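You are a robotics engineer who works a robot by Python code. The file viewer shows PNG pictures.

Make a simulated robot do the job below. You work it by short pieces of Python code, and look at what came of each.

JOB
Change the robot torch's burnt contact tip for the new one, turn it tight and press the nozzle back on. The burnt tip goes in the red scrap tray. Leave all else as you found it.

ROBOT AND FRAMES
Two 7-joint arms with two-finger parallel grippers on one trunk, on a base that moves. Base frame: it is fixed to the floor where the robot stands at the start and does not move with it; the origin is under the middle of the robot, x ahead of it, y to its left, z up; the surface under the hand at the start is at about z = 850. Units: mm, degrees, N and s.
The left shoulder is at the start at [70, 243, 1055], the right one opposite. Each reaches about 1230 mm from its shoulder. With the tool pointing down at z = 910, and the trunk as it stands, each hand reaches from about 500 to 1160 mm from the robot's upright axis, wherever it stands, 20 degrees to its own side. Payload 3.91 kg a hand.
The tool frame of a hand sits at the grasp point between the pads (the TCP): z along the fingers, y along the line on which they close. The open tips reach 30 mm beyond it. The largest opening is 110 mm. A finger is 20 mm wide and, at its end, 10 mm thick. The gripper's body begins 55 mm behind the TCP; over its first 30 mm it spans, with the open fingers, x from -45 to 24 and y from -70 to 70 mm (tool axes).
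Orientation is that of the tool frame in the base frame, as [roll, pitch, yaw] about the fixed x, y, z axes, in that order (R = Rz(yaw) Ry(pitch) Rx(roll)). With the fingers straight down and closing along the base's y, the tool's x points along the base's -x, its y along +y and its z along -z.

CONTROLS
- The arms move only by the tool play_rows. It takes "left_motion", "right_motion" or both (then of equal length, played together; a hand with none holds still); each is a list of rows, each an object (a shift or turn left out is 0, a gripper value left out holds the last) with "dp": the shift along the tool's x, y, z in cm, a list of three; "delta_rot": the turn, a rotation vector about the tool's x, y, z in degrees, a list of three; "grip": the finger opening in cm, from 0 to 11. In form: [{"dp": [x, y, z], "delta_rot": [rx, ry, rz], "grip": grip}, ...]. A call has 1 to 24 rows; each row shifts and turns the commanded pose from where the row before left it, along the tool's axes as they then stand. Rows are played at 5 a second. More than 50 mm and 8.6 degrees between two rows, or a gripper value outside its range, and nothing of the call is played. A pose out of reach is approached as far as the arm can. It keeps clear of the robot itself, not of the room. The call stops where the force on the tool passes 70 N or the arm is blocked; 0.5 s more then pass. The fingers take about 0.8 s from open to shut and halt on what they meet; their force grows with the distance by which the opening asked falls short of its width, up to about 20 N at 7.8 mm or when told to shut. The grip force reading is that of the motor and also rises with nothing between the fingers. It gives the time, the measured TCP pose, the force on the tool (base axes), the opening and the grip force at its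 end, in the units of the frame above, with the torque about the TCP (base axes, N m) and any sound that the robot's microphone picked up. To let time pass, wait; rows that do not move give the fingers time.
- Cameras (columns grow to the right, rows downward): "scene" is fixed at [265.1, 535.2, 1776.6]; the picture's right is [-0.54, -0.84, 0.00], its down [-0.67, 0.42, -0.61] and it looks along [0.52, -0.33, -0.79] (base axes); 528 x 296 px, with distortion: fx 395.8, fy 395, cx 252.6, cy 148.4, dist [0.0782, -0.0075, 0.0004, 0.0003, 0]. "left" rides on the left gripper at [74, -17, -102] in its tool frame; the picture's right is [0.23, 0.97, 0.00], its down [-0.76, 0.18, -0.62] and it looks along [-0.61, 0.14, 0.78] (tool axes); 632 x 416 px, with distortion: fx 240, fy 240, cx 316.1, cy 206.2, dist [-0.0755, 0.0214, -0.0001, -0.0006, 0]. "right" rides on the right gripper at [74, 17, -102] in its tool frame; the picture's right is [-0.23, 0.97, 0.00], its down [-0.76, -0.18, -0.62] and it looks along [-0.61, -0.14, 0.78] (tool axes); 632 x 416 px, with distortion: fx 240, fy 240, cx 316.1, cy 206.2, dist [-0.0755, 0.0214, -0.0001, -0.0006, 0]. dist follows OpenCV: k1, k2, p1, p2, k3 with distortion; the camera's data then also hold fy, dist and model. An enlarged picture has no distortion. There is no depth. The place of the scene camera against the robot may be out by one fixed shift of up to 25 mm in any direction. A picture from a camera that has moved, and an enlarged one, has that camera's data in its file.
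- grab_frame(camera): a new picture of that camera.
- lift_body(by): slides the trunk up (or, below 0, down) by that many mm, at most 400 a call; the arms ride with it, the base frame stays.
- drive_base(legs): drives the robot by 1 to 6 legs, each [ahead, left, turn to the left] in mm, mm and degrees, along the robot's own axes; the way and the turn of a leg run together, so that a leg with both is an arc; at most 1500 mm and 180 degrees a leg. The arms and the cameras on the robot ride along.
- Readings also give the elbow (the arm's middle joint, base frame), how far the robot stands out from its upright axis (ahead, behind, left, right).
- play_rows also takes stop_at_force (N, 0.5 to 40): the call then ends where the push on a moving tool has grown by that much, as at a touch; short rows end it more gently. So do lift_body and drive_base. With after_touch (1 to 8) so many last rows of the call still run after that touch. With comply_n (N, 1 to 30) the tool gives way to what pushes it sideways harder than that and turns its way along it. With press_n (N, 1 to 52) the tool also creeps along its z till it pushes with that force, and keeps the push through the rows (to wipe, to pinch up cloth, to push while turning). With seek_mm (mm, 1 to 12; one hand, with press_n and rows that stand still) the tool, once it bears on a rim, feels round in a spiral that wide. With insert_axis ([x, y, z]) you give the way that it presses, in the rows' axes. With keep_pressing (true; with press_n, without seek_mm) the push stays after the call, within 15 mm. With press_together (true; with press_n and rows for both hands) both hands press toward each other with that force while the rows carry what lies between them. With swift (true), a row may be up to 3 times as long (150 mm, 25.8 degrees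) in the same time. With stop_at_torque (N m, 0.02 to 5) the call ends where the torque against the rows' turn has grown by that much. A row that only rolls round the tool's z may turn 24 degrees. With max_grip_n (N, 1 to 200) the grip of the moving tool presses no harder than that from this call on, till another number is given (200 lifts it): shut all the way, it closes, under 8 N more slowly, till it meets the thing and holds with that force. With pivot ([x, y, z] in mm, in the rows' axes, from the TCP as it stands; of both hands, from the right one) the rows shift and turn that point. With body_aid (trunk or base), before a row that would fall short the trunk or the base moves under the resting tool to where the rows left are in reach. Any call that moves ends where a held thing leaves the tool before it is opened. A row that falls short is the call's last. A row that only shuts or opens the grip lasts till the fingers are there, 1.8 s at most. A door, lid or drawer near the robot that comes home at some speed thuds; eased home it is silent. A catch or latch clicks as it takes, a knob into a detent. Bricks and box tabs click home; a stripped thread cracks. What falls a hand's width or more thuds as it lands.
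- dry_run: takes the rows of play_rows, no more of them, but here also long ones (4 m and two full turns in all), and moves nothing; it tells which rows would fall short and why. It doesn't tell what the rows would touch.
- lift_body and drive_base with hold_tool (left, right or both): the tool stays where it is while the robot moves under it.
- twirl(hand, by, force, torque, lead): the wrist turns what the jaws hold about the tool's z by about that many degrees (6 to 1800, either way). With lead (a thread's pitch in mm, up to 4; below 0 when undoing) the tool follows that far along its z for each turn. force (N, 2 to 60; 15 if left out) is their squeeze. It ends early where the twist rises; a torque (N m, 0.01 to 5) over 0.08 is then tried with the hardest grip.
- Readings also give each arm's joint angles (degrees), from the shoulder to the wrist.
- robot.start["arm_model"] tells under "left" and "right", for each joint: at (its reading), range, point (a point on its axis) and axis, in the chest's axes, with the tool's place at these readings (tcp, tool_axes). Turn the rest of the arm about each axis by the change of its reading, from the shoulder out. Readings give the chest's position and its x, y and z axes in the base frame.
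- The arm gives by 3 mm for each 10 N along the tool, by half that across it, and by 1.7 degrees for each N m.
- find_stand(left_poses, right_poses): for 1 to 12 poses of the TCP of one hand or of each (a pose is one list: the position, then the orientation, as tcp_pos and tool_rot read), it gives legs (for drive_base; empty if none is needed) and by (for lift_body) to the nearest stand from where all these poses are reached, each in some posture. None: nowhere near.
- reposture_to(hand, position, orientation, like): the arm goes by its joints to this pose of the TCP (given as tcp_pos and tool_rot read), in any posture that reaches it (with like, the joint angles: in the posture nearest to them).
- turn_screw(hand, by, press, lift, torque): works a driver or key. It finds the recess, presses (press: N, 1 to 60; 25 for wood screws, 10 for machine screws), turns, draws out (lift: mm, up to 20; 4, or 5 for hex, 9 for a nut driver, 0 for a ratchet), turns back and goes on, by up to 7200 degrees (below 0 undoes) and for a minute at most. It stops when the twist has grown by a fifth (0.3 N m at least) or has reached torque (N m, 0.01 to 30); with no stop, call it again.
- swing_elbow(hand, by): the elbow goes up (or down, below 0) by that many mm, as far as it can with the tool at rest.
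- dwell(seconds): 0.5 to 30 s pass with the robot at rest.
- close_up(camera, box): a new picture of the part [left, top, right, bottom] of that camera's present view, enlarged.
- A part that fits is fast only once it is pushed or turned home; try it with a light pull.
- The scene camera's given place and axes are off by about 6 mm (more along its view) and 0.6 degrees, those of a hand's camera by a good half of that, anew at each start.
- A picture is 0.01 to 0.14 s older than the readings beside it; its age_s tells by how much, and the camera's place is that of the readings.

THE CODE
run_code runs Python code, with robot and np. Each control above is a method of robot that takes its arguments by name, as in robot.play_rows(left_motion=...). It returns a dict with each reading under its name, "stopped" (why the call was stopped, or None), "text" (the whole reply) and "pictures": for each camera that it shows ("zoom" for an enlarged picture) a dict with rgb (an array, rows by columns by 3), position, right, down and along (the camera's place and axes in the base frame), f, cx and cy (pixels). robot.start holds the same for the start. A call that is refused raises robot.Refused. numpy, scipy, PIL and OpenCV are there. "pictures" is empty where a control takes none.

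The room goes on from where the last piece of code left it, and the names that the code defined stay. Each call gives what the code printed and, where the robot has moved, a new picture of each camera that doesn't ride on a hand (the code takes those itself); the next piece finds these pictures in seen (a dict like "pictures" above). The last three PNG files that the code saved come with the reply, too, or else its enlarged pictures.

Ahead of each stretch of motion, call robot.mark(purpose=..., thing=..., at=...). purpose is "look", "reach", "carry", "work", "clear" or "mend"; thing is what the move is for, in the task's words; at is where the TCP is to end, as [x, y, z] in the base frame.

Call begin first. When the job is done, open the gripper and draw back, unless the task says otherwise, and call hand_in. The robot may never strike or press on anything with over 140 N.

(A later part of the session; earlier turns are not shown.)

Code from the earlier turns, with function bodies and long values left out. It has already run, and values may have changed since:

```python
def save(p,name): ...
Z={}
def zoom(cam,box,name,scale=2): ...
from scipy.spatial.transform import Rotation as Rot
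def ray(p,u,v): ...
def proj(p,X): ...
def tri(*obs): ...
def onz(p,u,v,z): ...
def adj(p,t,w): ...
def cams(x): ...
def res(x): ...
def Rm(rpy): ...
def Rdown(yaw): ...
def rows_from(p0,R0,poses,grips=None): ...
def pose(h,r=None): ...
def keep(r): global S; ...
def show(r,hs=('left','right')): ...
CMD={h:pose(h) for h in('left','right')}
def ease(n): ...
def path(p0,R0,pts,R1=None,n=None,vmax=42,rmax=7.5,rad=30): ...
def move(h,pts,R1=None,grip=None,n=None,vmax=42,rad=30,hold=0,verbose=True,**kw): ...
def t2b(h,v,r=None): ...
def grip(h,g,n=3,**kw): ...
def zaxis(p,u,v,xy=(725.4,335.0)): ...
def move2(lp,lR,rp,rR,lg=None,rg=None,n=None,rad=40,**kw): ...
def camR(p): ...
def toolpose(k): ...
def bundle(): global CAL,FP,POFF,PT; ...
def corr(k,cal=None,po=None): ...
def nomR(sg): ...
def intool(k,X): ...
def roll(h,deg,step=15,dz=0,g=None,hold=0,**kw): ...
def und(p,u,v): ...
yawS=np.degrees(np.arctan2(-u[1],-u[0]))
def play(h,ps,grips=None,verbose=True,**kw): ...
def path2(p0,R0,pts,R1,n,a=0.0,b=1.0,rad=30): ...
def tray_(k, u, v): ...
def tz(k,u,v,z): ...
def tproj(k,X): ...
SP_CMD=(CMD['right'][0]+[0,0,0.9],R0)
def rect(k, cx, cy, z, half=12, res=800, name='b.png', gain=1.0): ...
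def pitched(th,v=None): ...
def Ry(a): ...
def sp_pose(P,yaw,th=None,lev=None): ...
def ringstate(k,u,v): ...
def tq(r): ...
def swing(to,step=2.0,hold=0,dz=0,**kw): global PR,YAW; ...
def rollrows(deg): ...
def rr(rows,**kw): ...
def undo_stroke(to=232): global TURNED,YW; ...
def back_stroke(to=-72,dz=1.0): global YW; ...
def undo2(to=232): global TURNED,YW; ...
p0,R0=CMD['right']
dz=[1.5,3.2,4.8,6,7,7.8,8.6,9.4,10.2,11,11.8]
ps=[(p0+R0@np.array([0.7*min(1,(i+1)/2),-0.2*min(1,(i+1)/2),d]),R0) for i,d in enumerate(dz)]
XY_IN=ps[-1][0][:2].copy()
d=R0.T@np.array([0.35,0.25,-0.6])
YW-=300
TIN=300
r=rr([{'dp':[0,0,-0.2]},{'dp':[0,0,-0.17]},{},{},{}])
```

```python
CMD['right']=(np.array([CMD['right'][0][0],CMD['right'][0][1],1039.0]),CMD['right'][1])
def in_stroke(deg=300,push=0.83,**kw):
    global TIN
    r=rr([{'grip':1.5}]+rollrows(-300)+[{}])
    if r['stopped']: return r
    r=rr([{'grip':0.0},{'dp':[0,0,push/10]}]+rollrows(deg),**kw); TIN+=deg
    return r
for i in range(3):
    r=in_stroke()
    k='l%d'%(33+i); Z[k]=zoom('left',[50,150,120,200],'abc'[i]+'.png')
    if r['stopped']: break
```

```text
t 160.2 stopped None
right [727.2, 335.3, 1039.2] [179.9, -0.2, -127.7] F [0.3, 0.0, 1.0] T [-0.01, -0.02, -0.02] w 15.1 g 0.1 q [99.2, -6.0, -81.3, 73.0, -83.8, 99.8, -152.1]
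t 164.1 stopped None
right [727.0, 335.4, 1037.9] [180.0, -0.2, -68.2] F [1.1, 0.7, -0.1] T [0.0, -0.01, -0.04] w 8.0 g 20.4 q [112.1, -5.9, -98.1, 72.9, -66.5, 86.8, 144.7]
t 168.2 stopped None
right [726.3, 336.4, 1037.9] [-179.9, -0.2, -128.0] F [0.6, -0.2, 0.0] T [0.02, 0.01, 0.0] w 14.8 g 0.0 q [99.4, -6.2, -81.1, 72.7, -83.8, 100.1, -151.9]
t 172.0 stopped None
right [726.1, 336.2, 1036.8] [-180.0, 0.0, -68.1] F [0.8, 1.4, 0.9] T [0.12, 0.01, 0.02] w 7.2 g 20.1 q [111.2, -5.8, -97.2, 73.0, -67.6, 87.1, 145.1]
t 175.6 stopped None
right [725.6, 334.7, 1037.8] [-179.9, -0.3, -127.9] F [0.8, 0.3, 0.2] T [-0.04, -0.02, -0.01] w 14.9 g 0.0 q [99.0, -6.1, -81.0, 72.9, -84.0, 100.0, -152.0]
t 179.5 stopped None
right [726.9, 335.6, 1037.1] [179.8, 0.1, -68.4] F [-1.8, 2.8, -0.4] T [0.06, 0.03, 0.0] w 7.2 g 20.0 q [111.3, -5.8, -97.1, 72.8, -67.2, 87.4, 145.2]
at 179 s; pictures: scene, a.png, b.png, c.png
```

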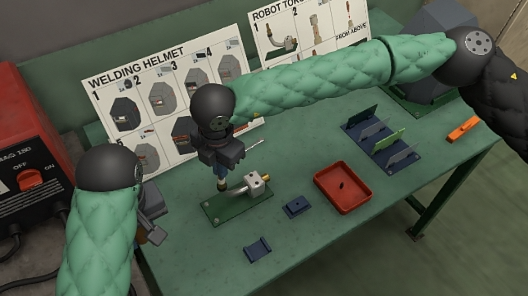

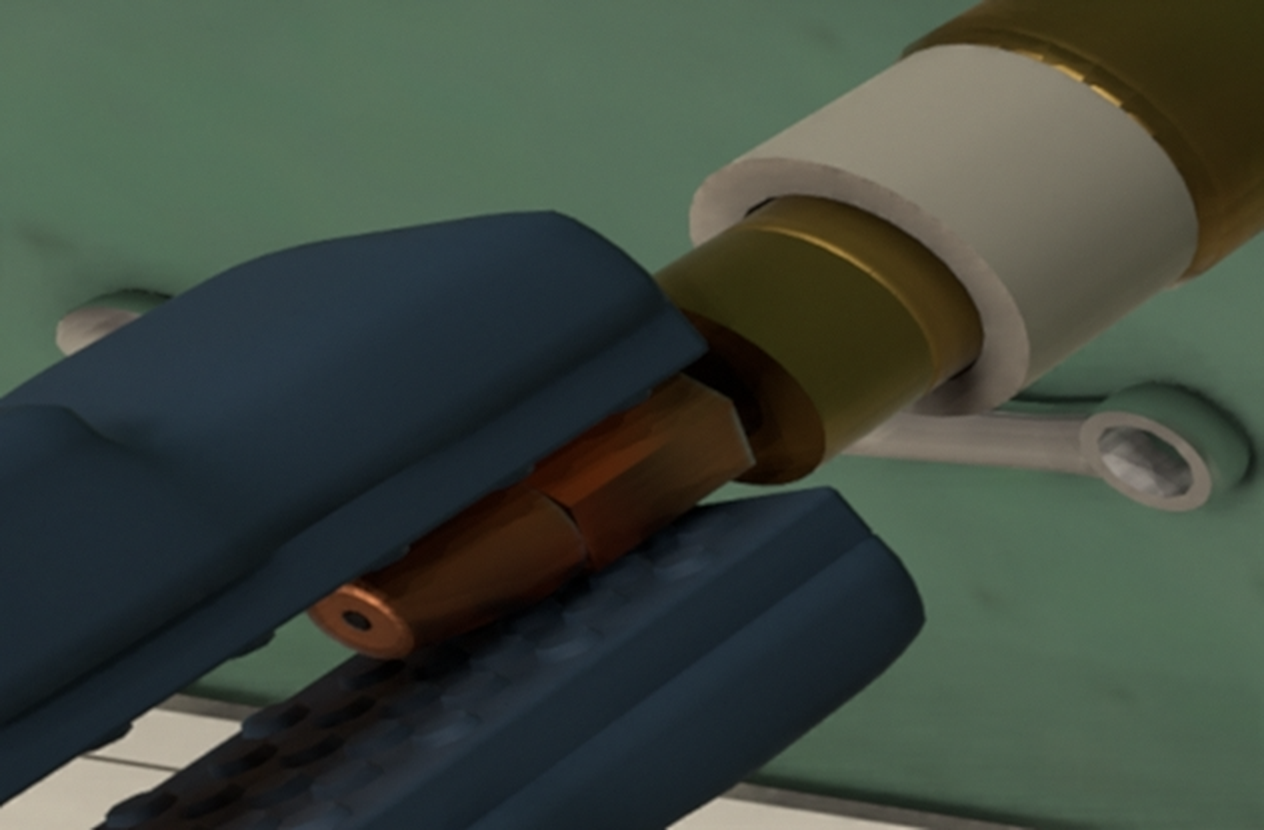

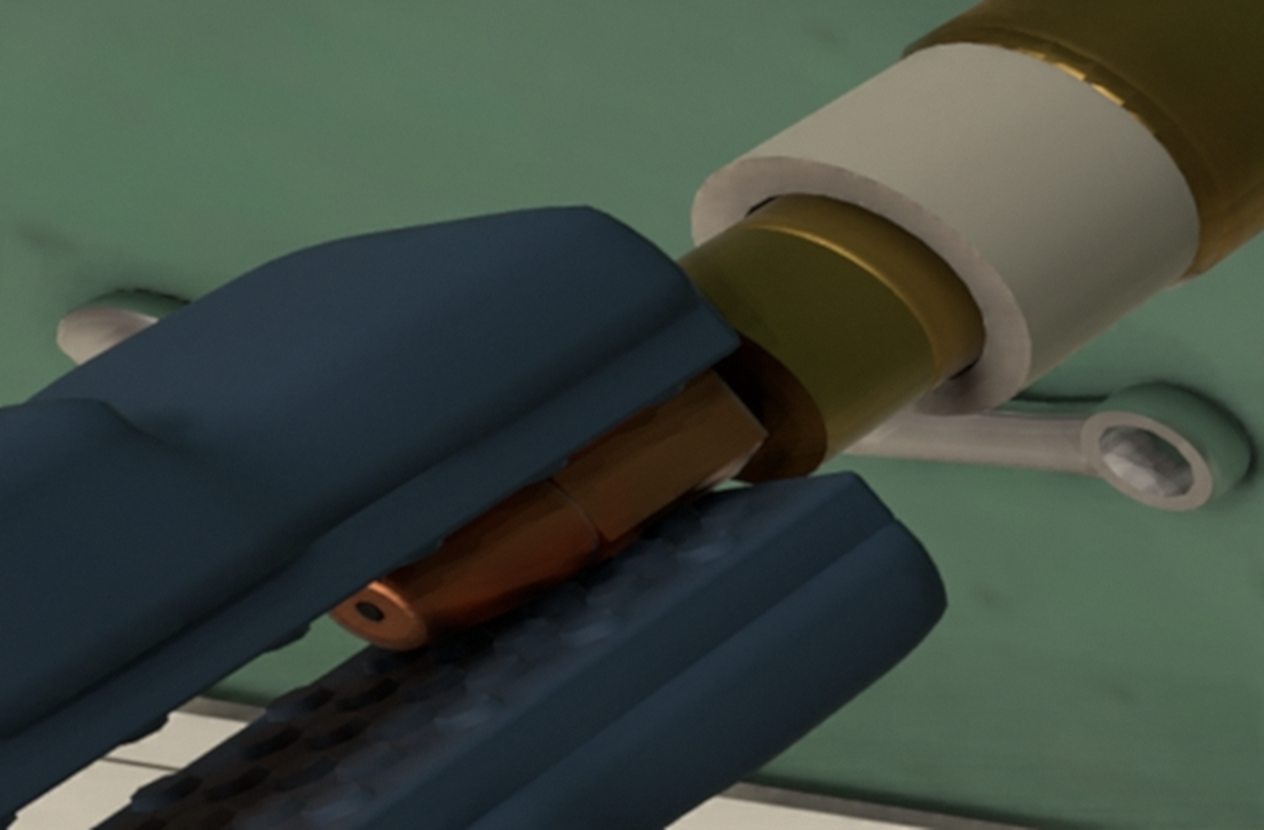

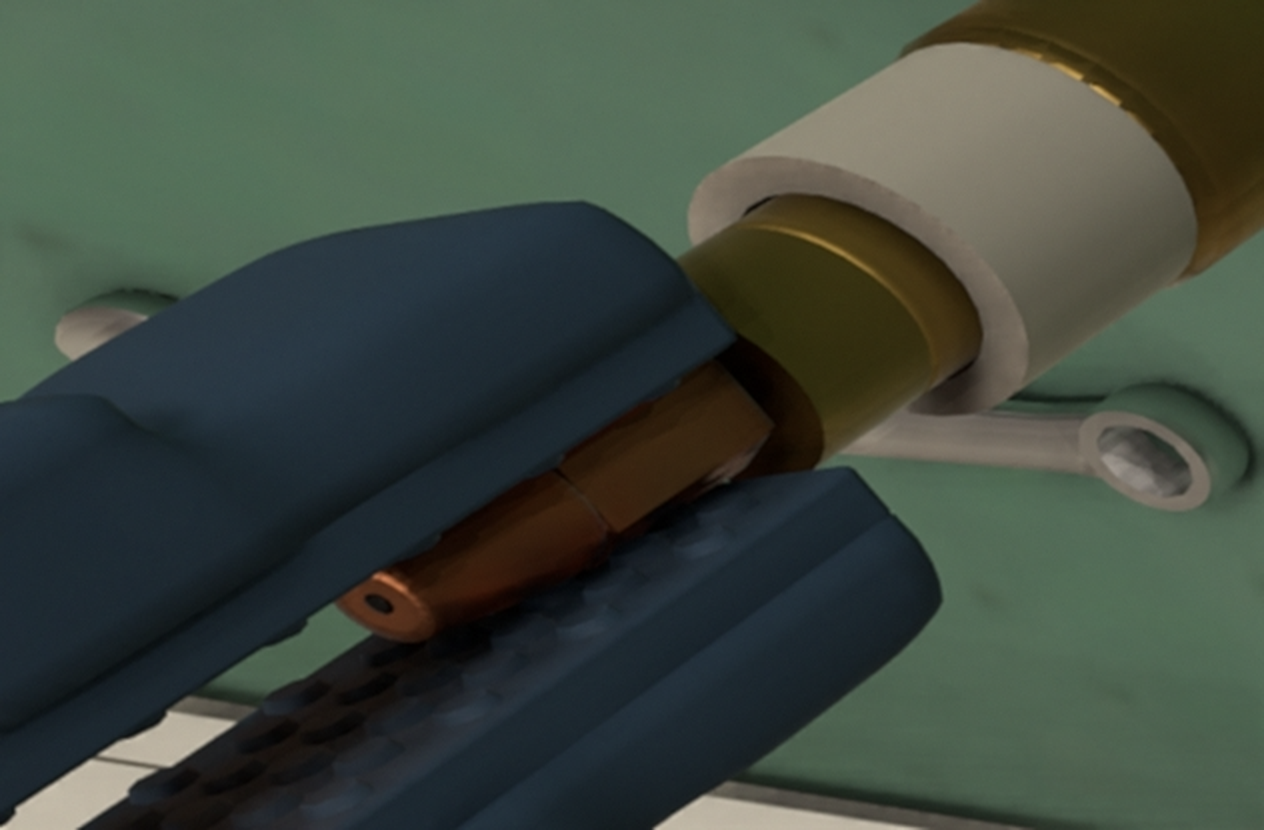

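```python
r=in_stroke(push=0.5)
Z['l36']=zoom('left',[50,150,120,200],'a.png')
Z['r43']=zoom('right',[276,140,356,200],'b.png')
```

```text
t 183.1 stopped None
right [725.5, 335.1, 1036.8] [-179.9, -0.4, -127.9] F [-0.3, -0.3, 1.0] T [0.0, 0.01, 0.01] w 15.5 g 0.1 q [99.2, -6.1, -80.7, 72.8, -83.9, 100.4, -151.9]
t 186.9 stopped None
right [727.1, 335.5, 1037.8] [-179.9, -0.1, -68.1] F [2.0, 1.1, 0.2] T [-0.01, -0.03, 0.02] w 7.6 g 19.6 q [110.9, -5.8, -96.7, 73.0, -68.1, 87.6, 145.3]
at 187 s; pictures: scene, a.png, b.png
```

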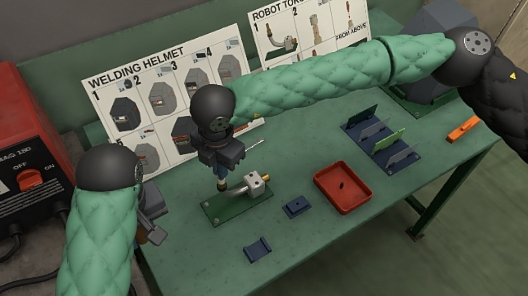

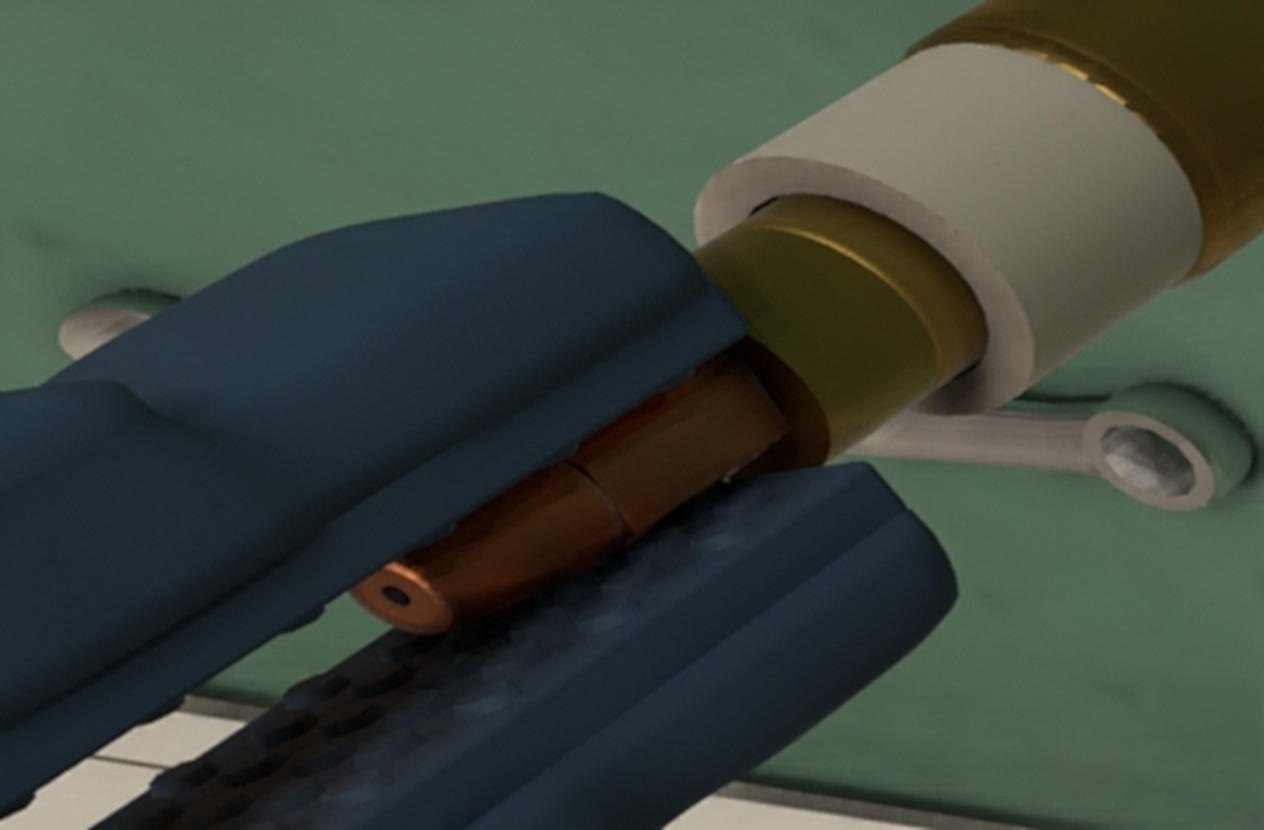

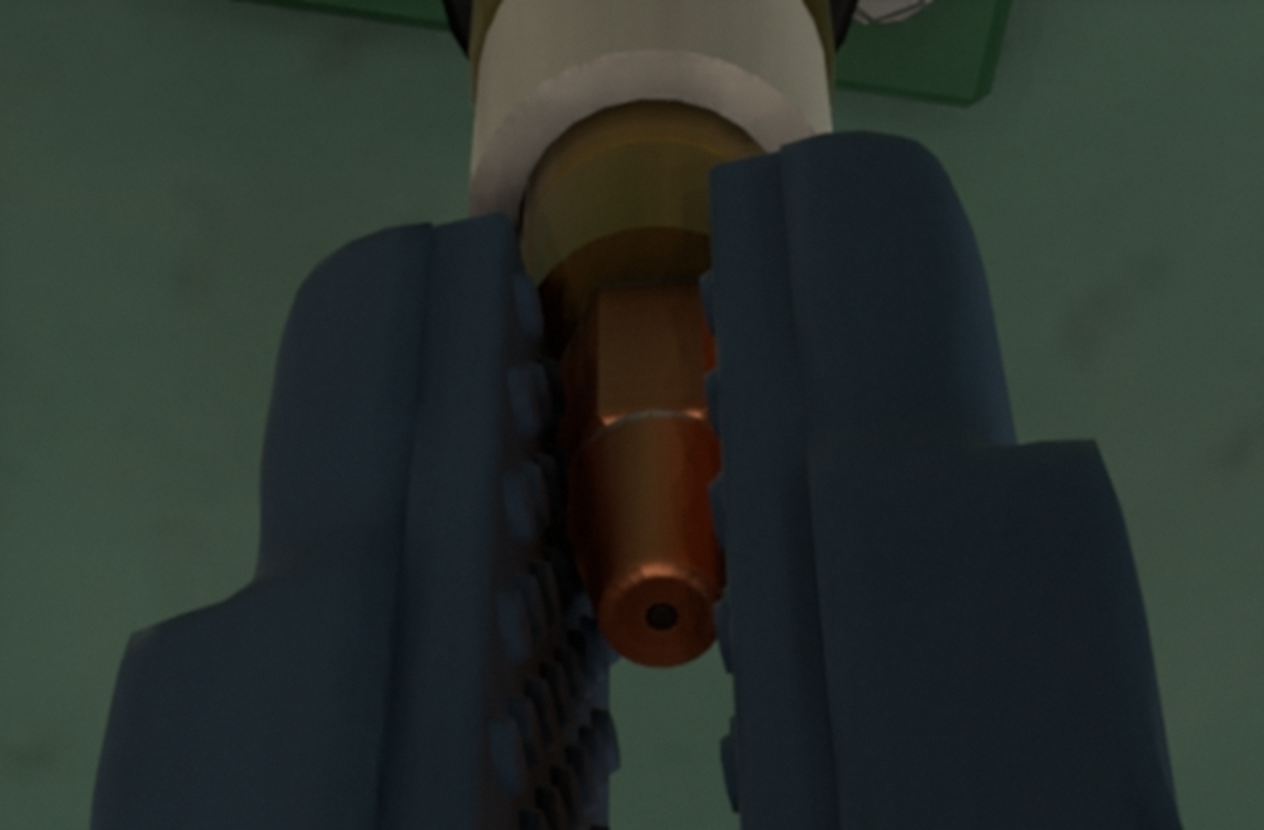

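```python
top=tz('r43',661,616,10.6); print(top)
Vv=np.array([tz('r43',*q,20.6) for q in ((601,417),(708,413))]); print(Vv)
c=tz('r43',661,616,10.6)
R=Rdown(-68.1)
for v in Vv: d=R@(v-c); print(np.degrees(np.arctan2(d[1],d[0]))%60,np.linalg.norm(d[:2]))
robot.mark(purpose='reach',thing='ring spanner',at=list(SP_CMD[0]))
r=rr([{'grip':1.8}])
p0,R0=CMD['right']; G2=SP_CMD[0][:2]+[0.3,0.2]
ps=path(p0,R0,[[p0[0],p0[1],1088],[G2[0]-12,G2[1]+14,1045],[G2[0],G2[1],905]],None,n=24,rad=28)
w=np.ones(24); w[0]=0.4; w[1]=0.8; w[-3:]=[0.8,0.5,0.15]; a=np.cumsum(w)/w.sum()
ps=[(p,Rdown(-68+(yawS+68)*t)) for (p,_),t in zip(ps,a)]
print(np.array([np.r_[p,-68+(yawS+68)*t] for (p,_),t in zip(ps,a)]))
print(robot.dry_run(right_motion=rows_from(p0,R0,ps))['text'])
r=play('right',ps)
Z['r44']=zoom('right',[230,20,430,220],'a.png')
Z['l37']=zoom('left',[50,150,120,200],'b.png')
```

```text
[-0.37 -0.01 10.6 ]
[[ 3.77 -1.63 20.6 ]
 [ 2.92  2.9  20.6 ]]
13.23816015208996 4.440548868385328
10.362349416990824 4.387341447126472
t 187.4 stopped None
right [724.9, 334.7, 1037.9] [-180.0, -0.1, -68.1] F [-0.2, 0.5, 0.4] T [-0.02, 0.0, -0.03] w 18.6 g 0.0 q [111.0, -5.8, -96.7, 73.0, -68.0, 87.7, 145.3]
   mean [0.98, 0.57, 0.19]
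[[ 727.48  335.28 1040.99  -64.94]
 [ 727.48  335.28 1048.3   -58.82]
 [ 727.48  335.28 1057.87  -51.17]
 [ 728.13  334.46 1069.53  -43.52]
 [ 732.85  328.57 1080.58  -35.87]
 [ 742.36  316.69 1082.37  -28.22]
 [ 752.92  303.51 1078.67  -20.57]
 [ 764.33  289.27 1074.49  -12.92]
 [ 776.46  274.14 1070.04   -5.27]
 [ 789.13  258.33 1065.4     2.38]
 [ 802.17  242.05 1060.61   10.03]
 [ 815.39  225.54 1055.76   17.68]
 [ 828.61  209.04 1050.85   25.34]
 [ 840.3   194.5  1040.9    32.99]
 [ 846.45  186.94 1022.84   40.64]
 [ 848.34  184.71 1003.17   48.29]
 [ 849.93  182.86  984.61   55.94]
 [ 851.4   181.14  967.47   63.59]
 [ 852.72  179.59  951.97   71.24]
 [ 853.89  178.23  938.32   78.89]
 [ 854.89  177.06  926.68   86.54]
 [ 855.71  176.12  917.18   92.66]
 [ 856.33  175.39  909.94   96.48]
 [ 856.75  174.9   905.     97.63]]
every row is in reach
t 192.5 stopped None
right [856.1, 175.2, 906.5] [-179.9, 0.0, 97.7] F [-0.5, -1.9, -0.2] T [0.01, -0.02, 0.01] w 18.6 g 0.0 q [95.1, 7.1, -91.6, 73.2, -85.2, 90.0, -31.7]
at 193 s; pictures: scene, a.png, b.png
```

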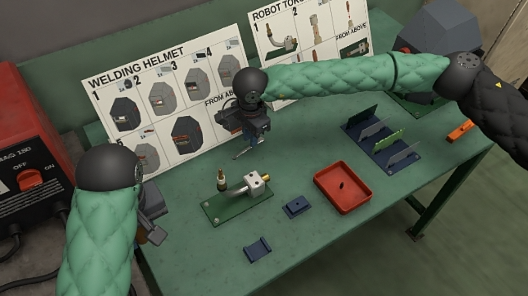

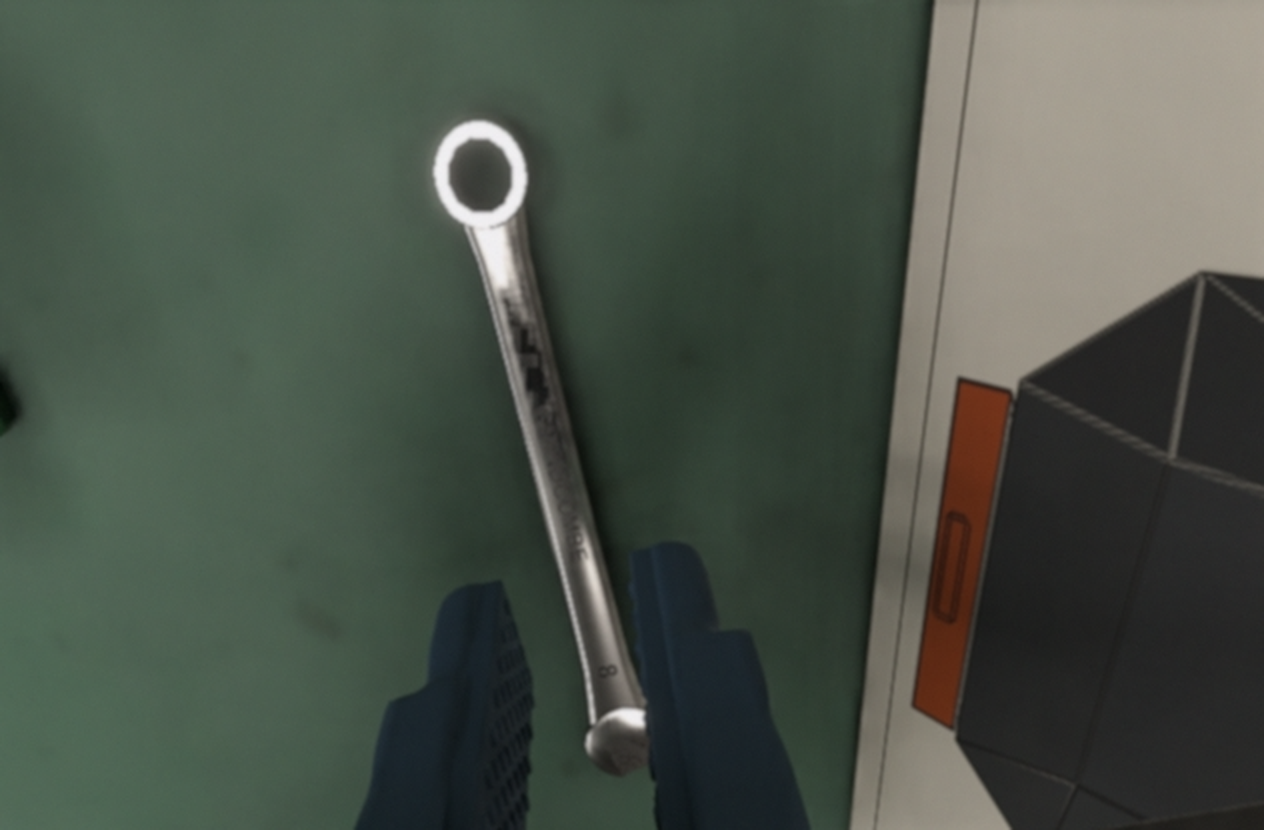

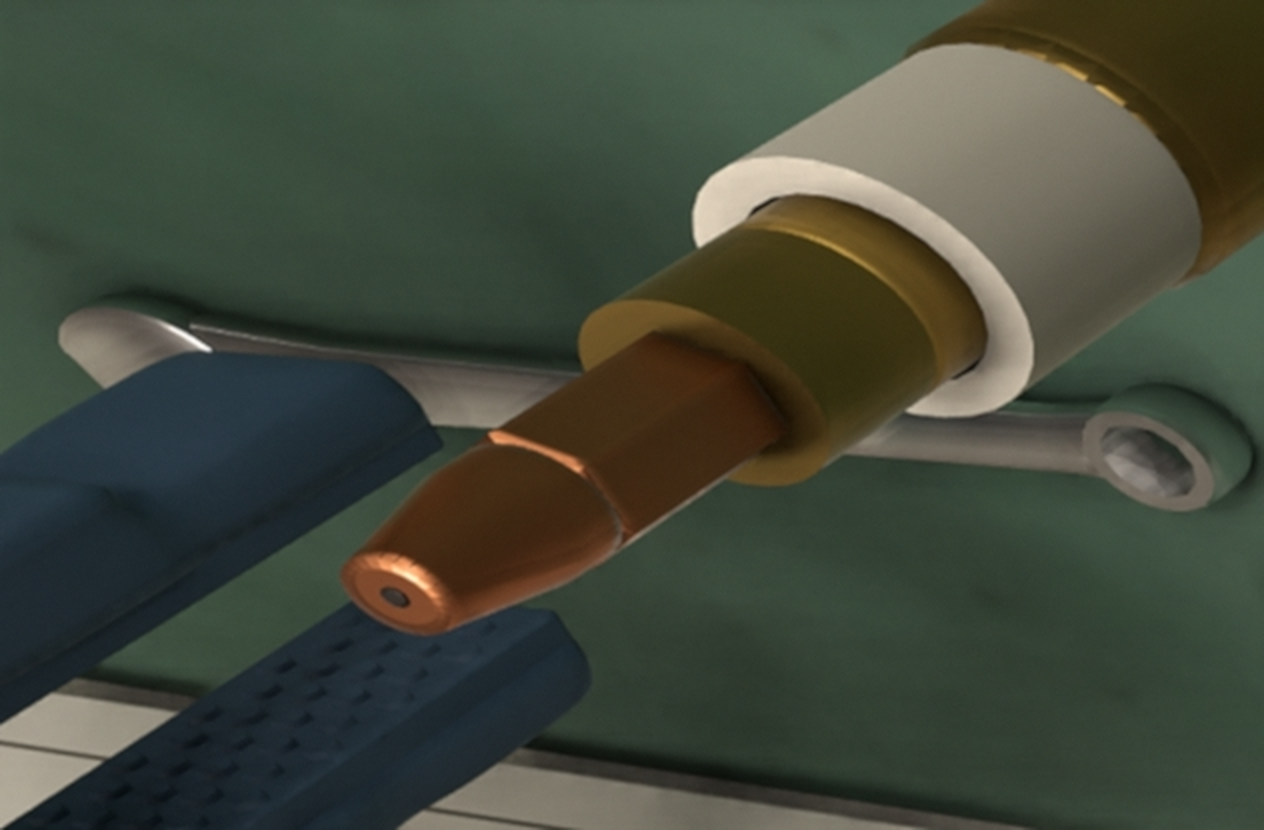

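```python
a=tz('r44',480,174,49.8); b=tz('r44',607,671,51.4); print(a,b)
p0,R0=CMD['right']; ey=(a[1]*0.28+b[1]*0.72); pt=p0+R0@np.array([0,ey,0])
dz=[3,8,13,18,21.5,23.5,24.8,25.7,26.5,27.3,28.1,28.9,29.7]
ps=[(p0+(pt-p0)*min(1,(i+1)/3)-[0,0,d],R0) for i,d in enumerate(dz)]
r=play('right',ps,[1.6]*len(ps),stop_at_force=3)
if r['stopped'] and r['right_tcp_pos'][2]<882.5:
    CMD['right']=(np.array([pt[0],pt[1],878.9]),R0)
    SP_CMD=(CMD['right'][0]+[0,0,0.9],R0)
    r=play('right',[SP_CMD]*5,[0.0]*5)
Z['r45']=zoom('right',[253,30,333,100],'a.png')
```

```text
[60.02 -0.23 49.8 ] [-23.6    0.36  51.4 ]
t 195.5 stopped stopped in row 12 (right hand): the force on the tool changed by as much as was asked; the commanded pose now lies on the row's line, as far along as the tool got
right [856.0, 173.9, 880.2] [-179.9, 0.0, 97.7] F [0.0, 0.0, -0.1] T [-0.04, 0.02, -0.01] w 16.3 g 0.0 q [93.7, 7.1, -92.4, 73.3, -86.2, 88.8, -31.6]
t 196.8 stopped None
right [856.1, 174.5, 880.3] [-179.8, 0.1, 97.7] F [0.5, -0.7, -0.5] T [-0.02, -0.02, -0.01] w 8.2 g 20.6 q [93.7, 7.0, -92.5, 73.3, -86.2, 88.9, -31.6]
at 197 s; pictures: scene, a.png
```

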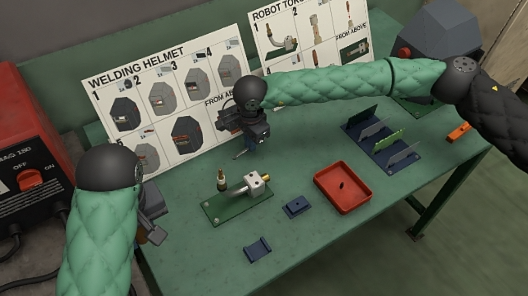

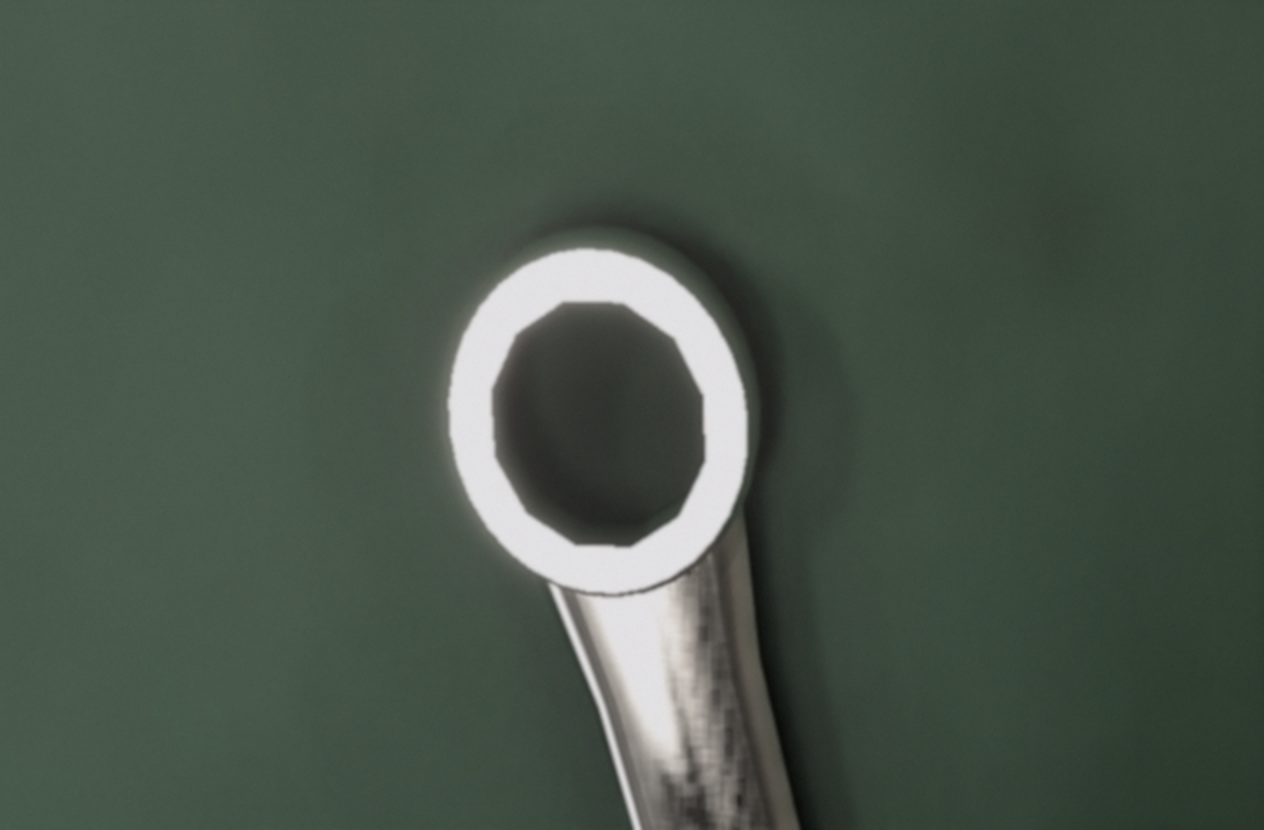

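```python
RV=tz('r45',599,424,24.0); print(RV, np.linalg.norm(tz('r45',448,410,24)-tz('r45',748,438,24)), np.linalg.norm(tz('r18',439,387,24)-tz('r18',740,415,24)))
def pitched(th,v=None):
    v=RV if v is None else v
    c=np.array([0,0,27.5]); return c+Rot.from_euler('y',th,degrees=True).as_matrix()@(v-c)
TH=0.0; YAW=162.0
PS=SP_CMD[0]+SP_CMD[1]@pitched(0)
PR=np.array([727.5,335.6,1039.0]); T,R1=sp_pose(PR,YAW)
robot.mark(purpose='carry',thing='ring spanner',at=[T[0],T[1],1036])
p0,R0=CMD['right']
ps=path2(p0,R0,[[p0[0],p0[1],940],[p0[0]-15,p0[1]+25,1072],[T[0],T[1],1082],T],R1,19,a=0.2,b=0.92,rad=40)
print(np.array([np.r_[p,p+R@pitched(TH)] for p,R in ps]))
r=play('right',ps)
Z['r46']=zoom('right',[253,30,333,100],'a.png')
Z['l38']=zoom('left',[10,130,150,230],'b.png')
```

```text
[59.69 -0.01 24.  ] 12.5590820737614 12.54295314723976
[[ 856.94  174.92  885.73  849.    234.09  861.73]
 [ 856.94  174.92  894.94  849.    234.09  870.94]
 [ 856.9   174.98  907.29  848.96  234.15  883.29]
 [ 856.58  175.52  922.54  848.14  234.61  898.54]
 [ 855.79  176.84  940.37  844.32  235.42  916.37]
 [ 854.36  179.22  960.31  839.08  236.92  936.31]
 [ 852.19  182.85  981.85  832.43  239.18  957.85]
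 [ 849.6   187.16 1004.59  824.89  241.5   980.59]
 [ 846.93  191.61 1028.13  817.03  243.28 1004.13]
 [ 843.09  198.46 1051.1   808.03  246.77 1027.1 ]
 [ 835.43  213.37 1068.02  795.49  257.73 1044.02]
 [ 825.58  233.19 1074.71  781.24  273.16 1050.71]
 [ 815.92  252.82 1076.51  767.82  288.18 1052.51]
 [ 807.06  270.84 1078.05  755.92  301.63 1054.05]
 [ 799.18  286.86 1079.29  745.7   313.36 1055.29]
 [ 792.46  300.53 1078.8   737.26  323.27 1054.8 ]
 [ 787.25  311.12 1075.46  730.88  330.77 1051.46]
 [ 784.59  316.53 1068.84  727.81  334.96 1044.84]
 [ 784.28  317.17 1063.    727.5   335.6  1039.  ]]
t 200.9 stopped None
right [782.5, 316.5, 1064.3] [-179.5, 0.0, 161.9] F [0.3, 0.7, -0.4] T [0.01, 0.02, 0.02] w 8.2 g 19.7 q [102.6, -6.3, -83.5, 64.6, -81.1, 99.8, -89.5]
at 201 s; pictures: scene, a.png, b.png
```

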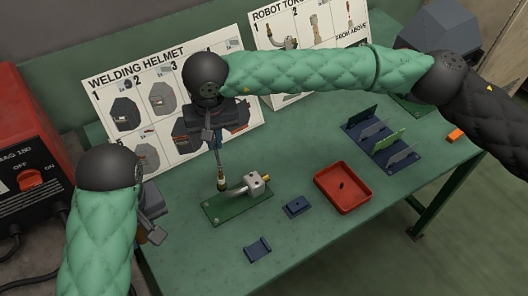

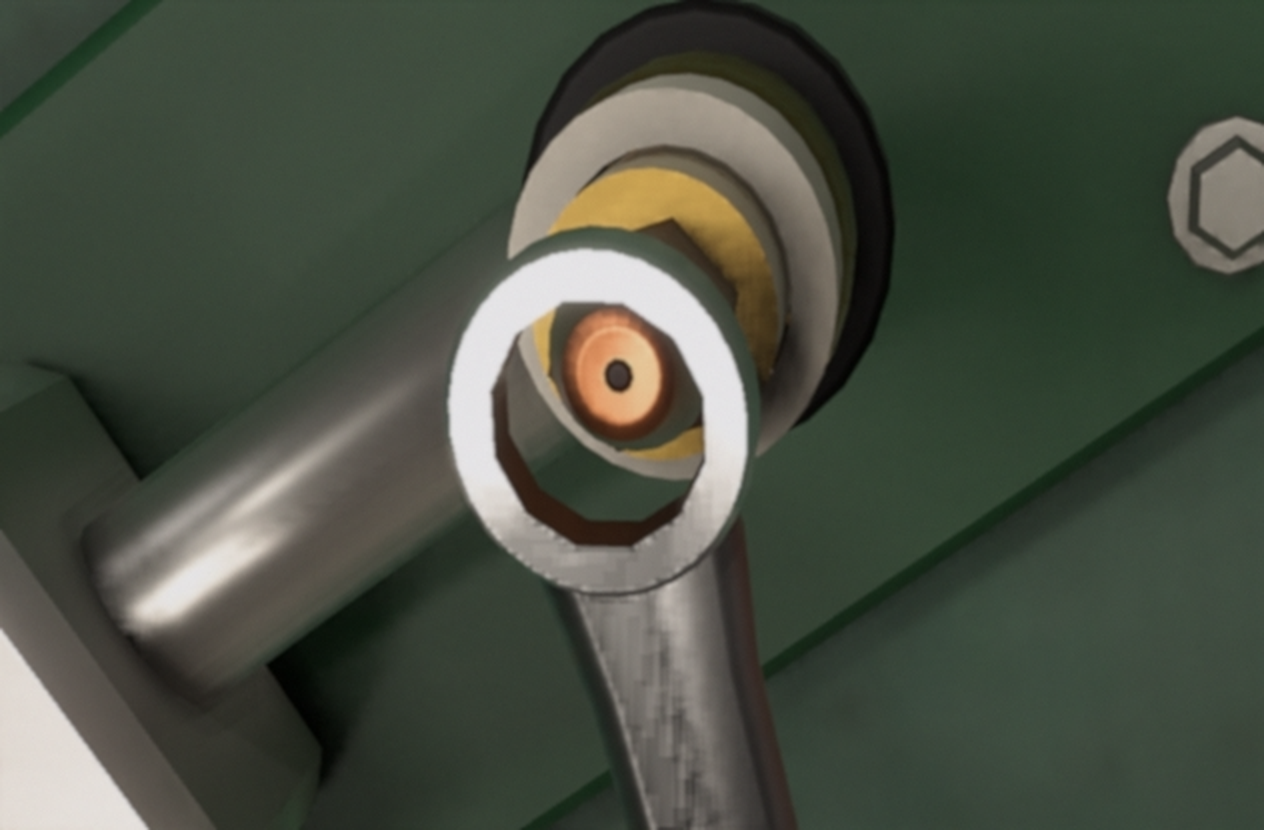

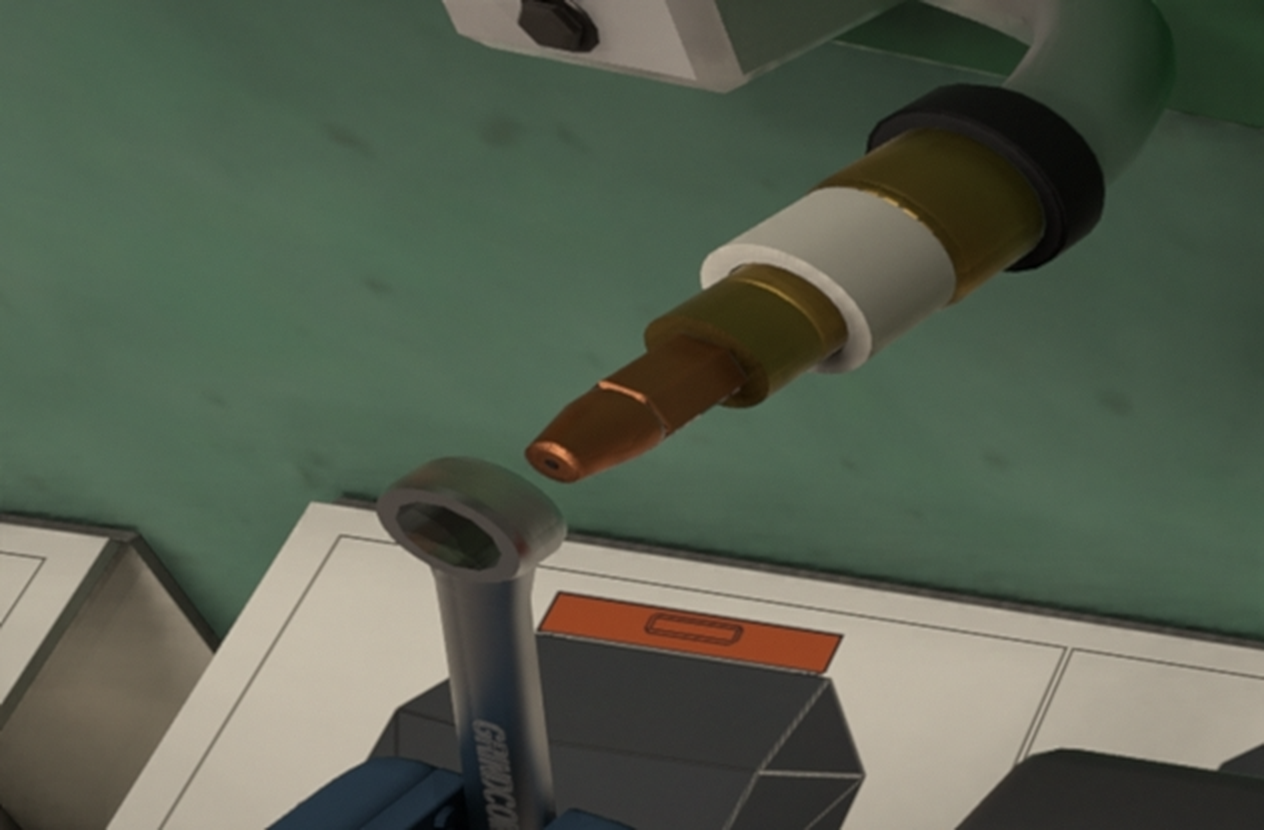

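```python
cl=corr('l10')
zr=zaxis(cl,448,536,PT['tiptop'][:2]); zt=zaxis(cl,552,464,PT['tiptop'][:2]); print(zr,zt)
dzt=zr[2]-zt[2]; rg=tz('r46',599,424,24.0); tp=tz('r46',619,375,24+dzt); e=tp-rg; print(e)
R=CMD['right'][1]; tv=R@np.array([e[0],e[1],0])
PR=PR+[tv[0],tv[1],0]
D=dzt+2.4   # ring top 2.4 mm under the tip's top
ps=[sp_pose(PR-[0,0,D*t],YAW) for t in ease(6)]; PR=PR-[0,0,D]
r=play('right',ps,stop_at_force=4)
Z['r47']=zoom('right',[253,30,333,100],'a.png')
Z['l39']=zoom('left',[50,150,120,200],'b.png')
```

```text
[ 726.76  335.4  1038.68] [ 726.54  335.21 1025.23]
[ 0.29 -0.15 13.45]
t 202.5 stopped None
right [783.5, 316.3, 1047.0] [-179.6, -0.1, 161.9] F [-1.0, -0.1, 0.0] T [-0.01, 0.04, 0.03] w 8.2 g 20.3 q [101.6, -6.1, -84.1, 65.4, -81.6, 98.9, -89.1]
at 203 s; pictures: scene, a.png, b.png
```

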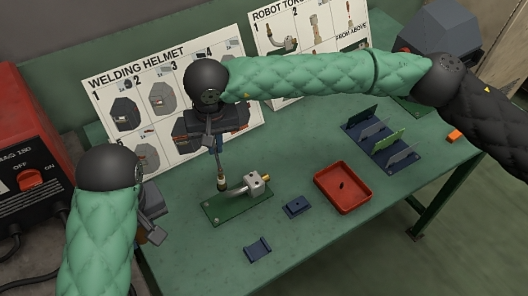

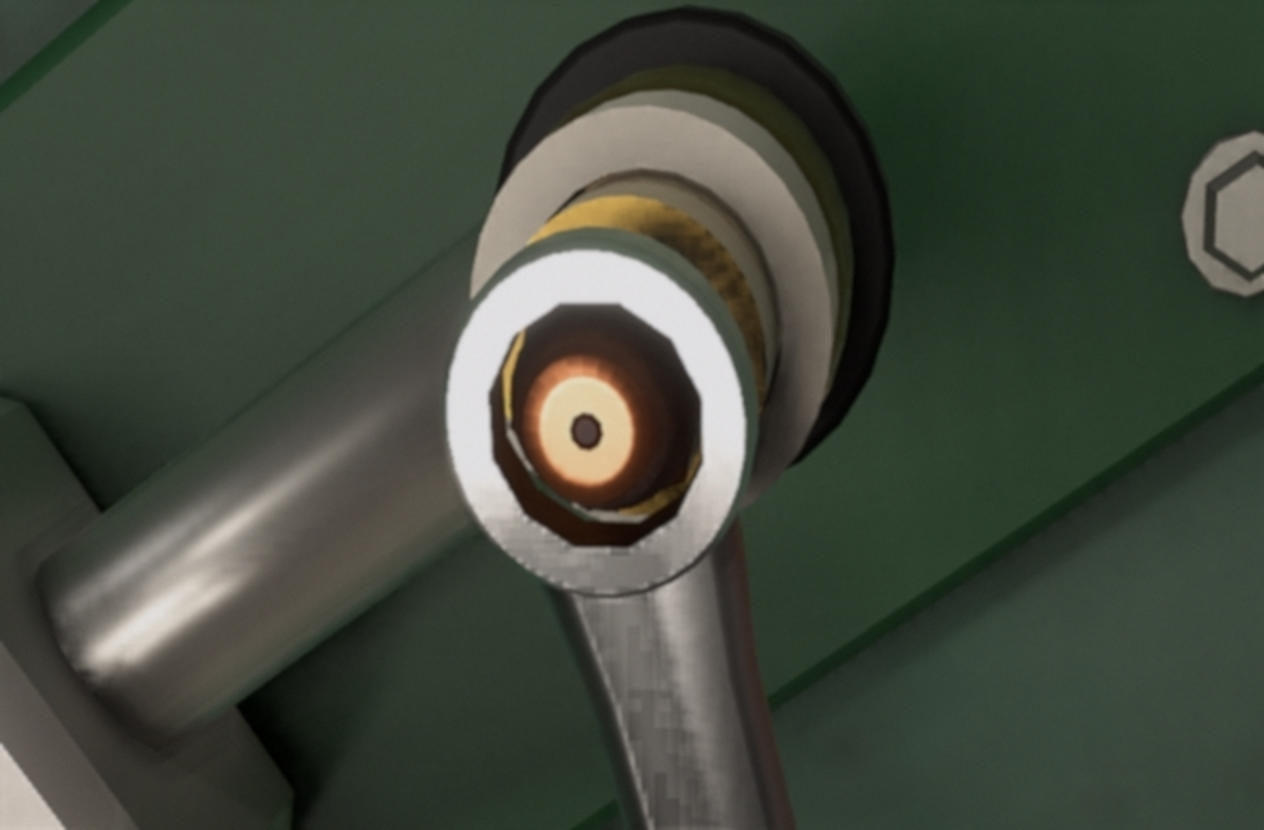

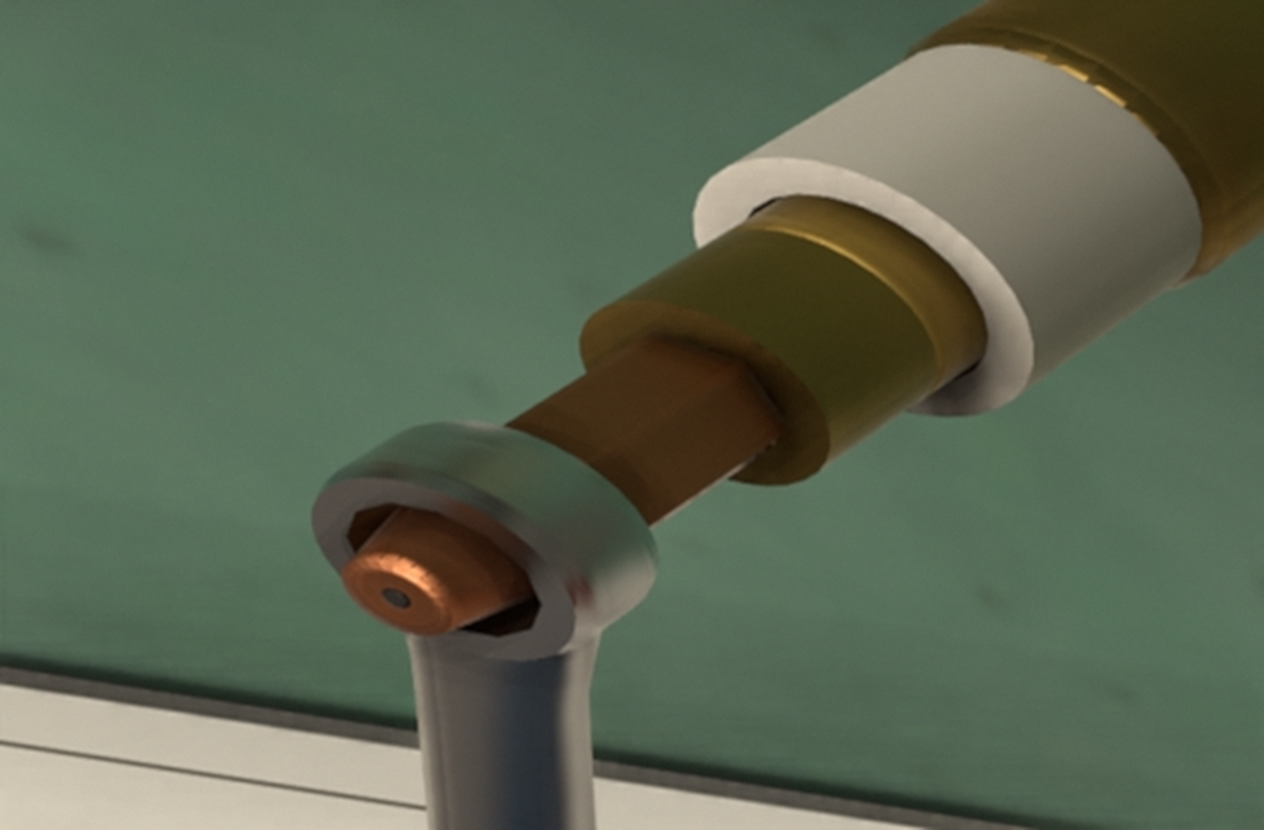

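```python
e=tz('r47',586,431,21.1)-tz('r47',597,425,24); print(e)
tv=CMD['right'][1]@np.array([e[0],e[1],0]); PR=PR+[tv[0],tv[1],0]
ps=[sp_pose(PR-[0,0,d],YAW+w) for d,w in ((0,0),(0.6,0),(1.2,1),(1.8,2),(2.4,0.5),(3.0,-1),(3.0,-1),(3.0,-1))]; PR=PR-[0,0,3.0]; YAW-=1
r=play('right',ps,stop_at_force=7); print(r.get('right_mean force'))
Z['r48']=zoom('right',[253,30,333,100],'a.png')
Z['l40']=zoom('left',[50,150,120,200],'b.png')
```

```text
[ 0.19 -0.15 -2.9 ]
t 204.3 stopped None
right [782.6, 315.5, 1044.1] [-179.8, 0.0, 161.1] F [0.9, 0.8, 0.2] T [0.04, -0.02, -0.02] w 8.2 g 19.9 q [101.5, -5.8, -84.2, 66.0, -81.8, 98.6, -88.0]
[-0.01, 0.38, -0.09]
at 204 s; pictures: scene, a.png, b.png
```

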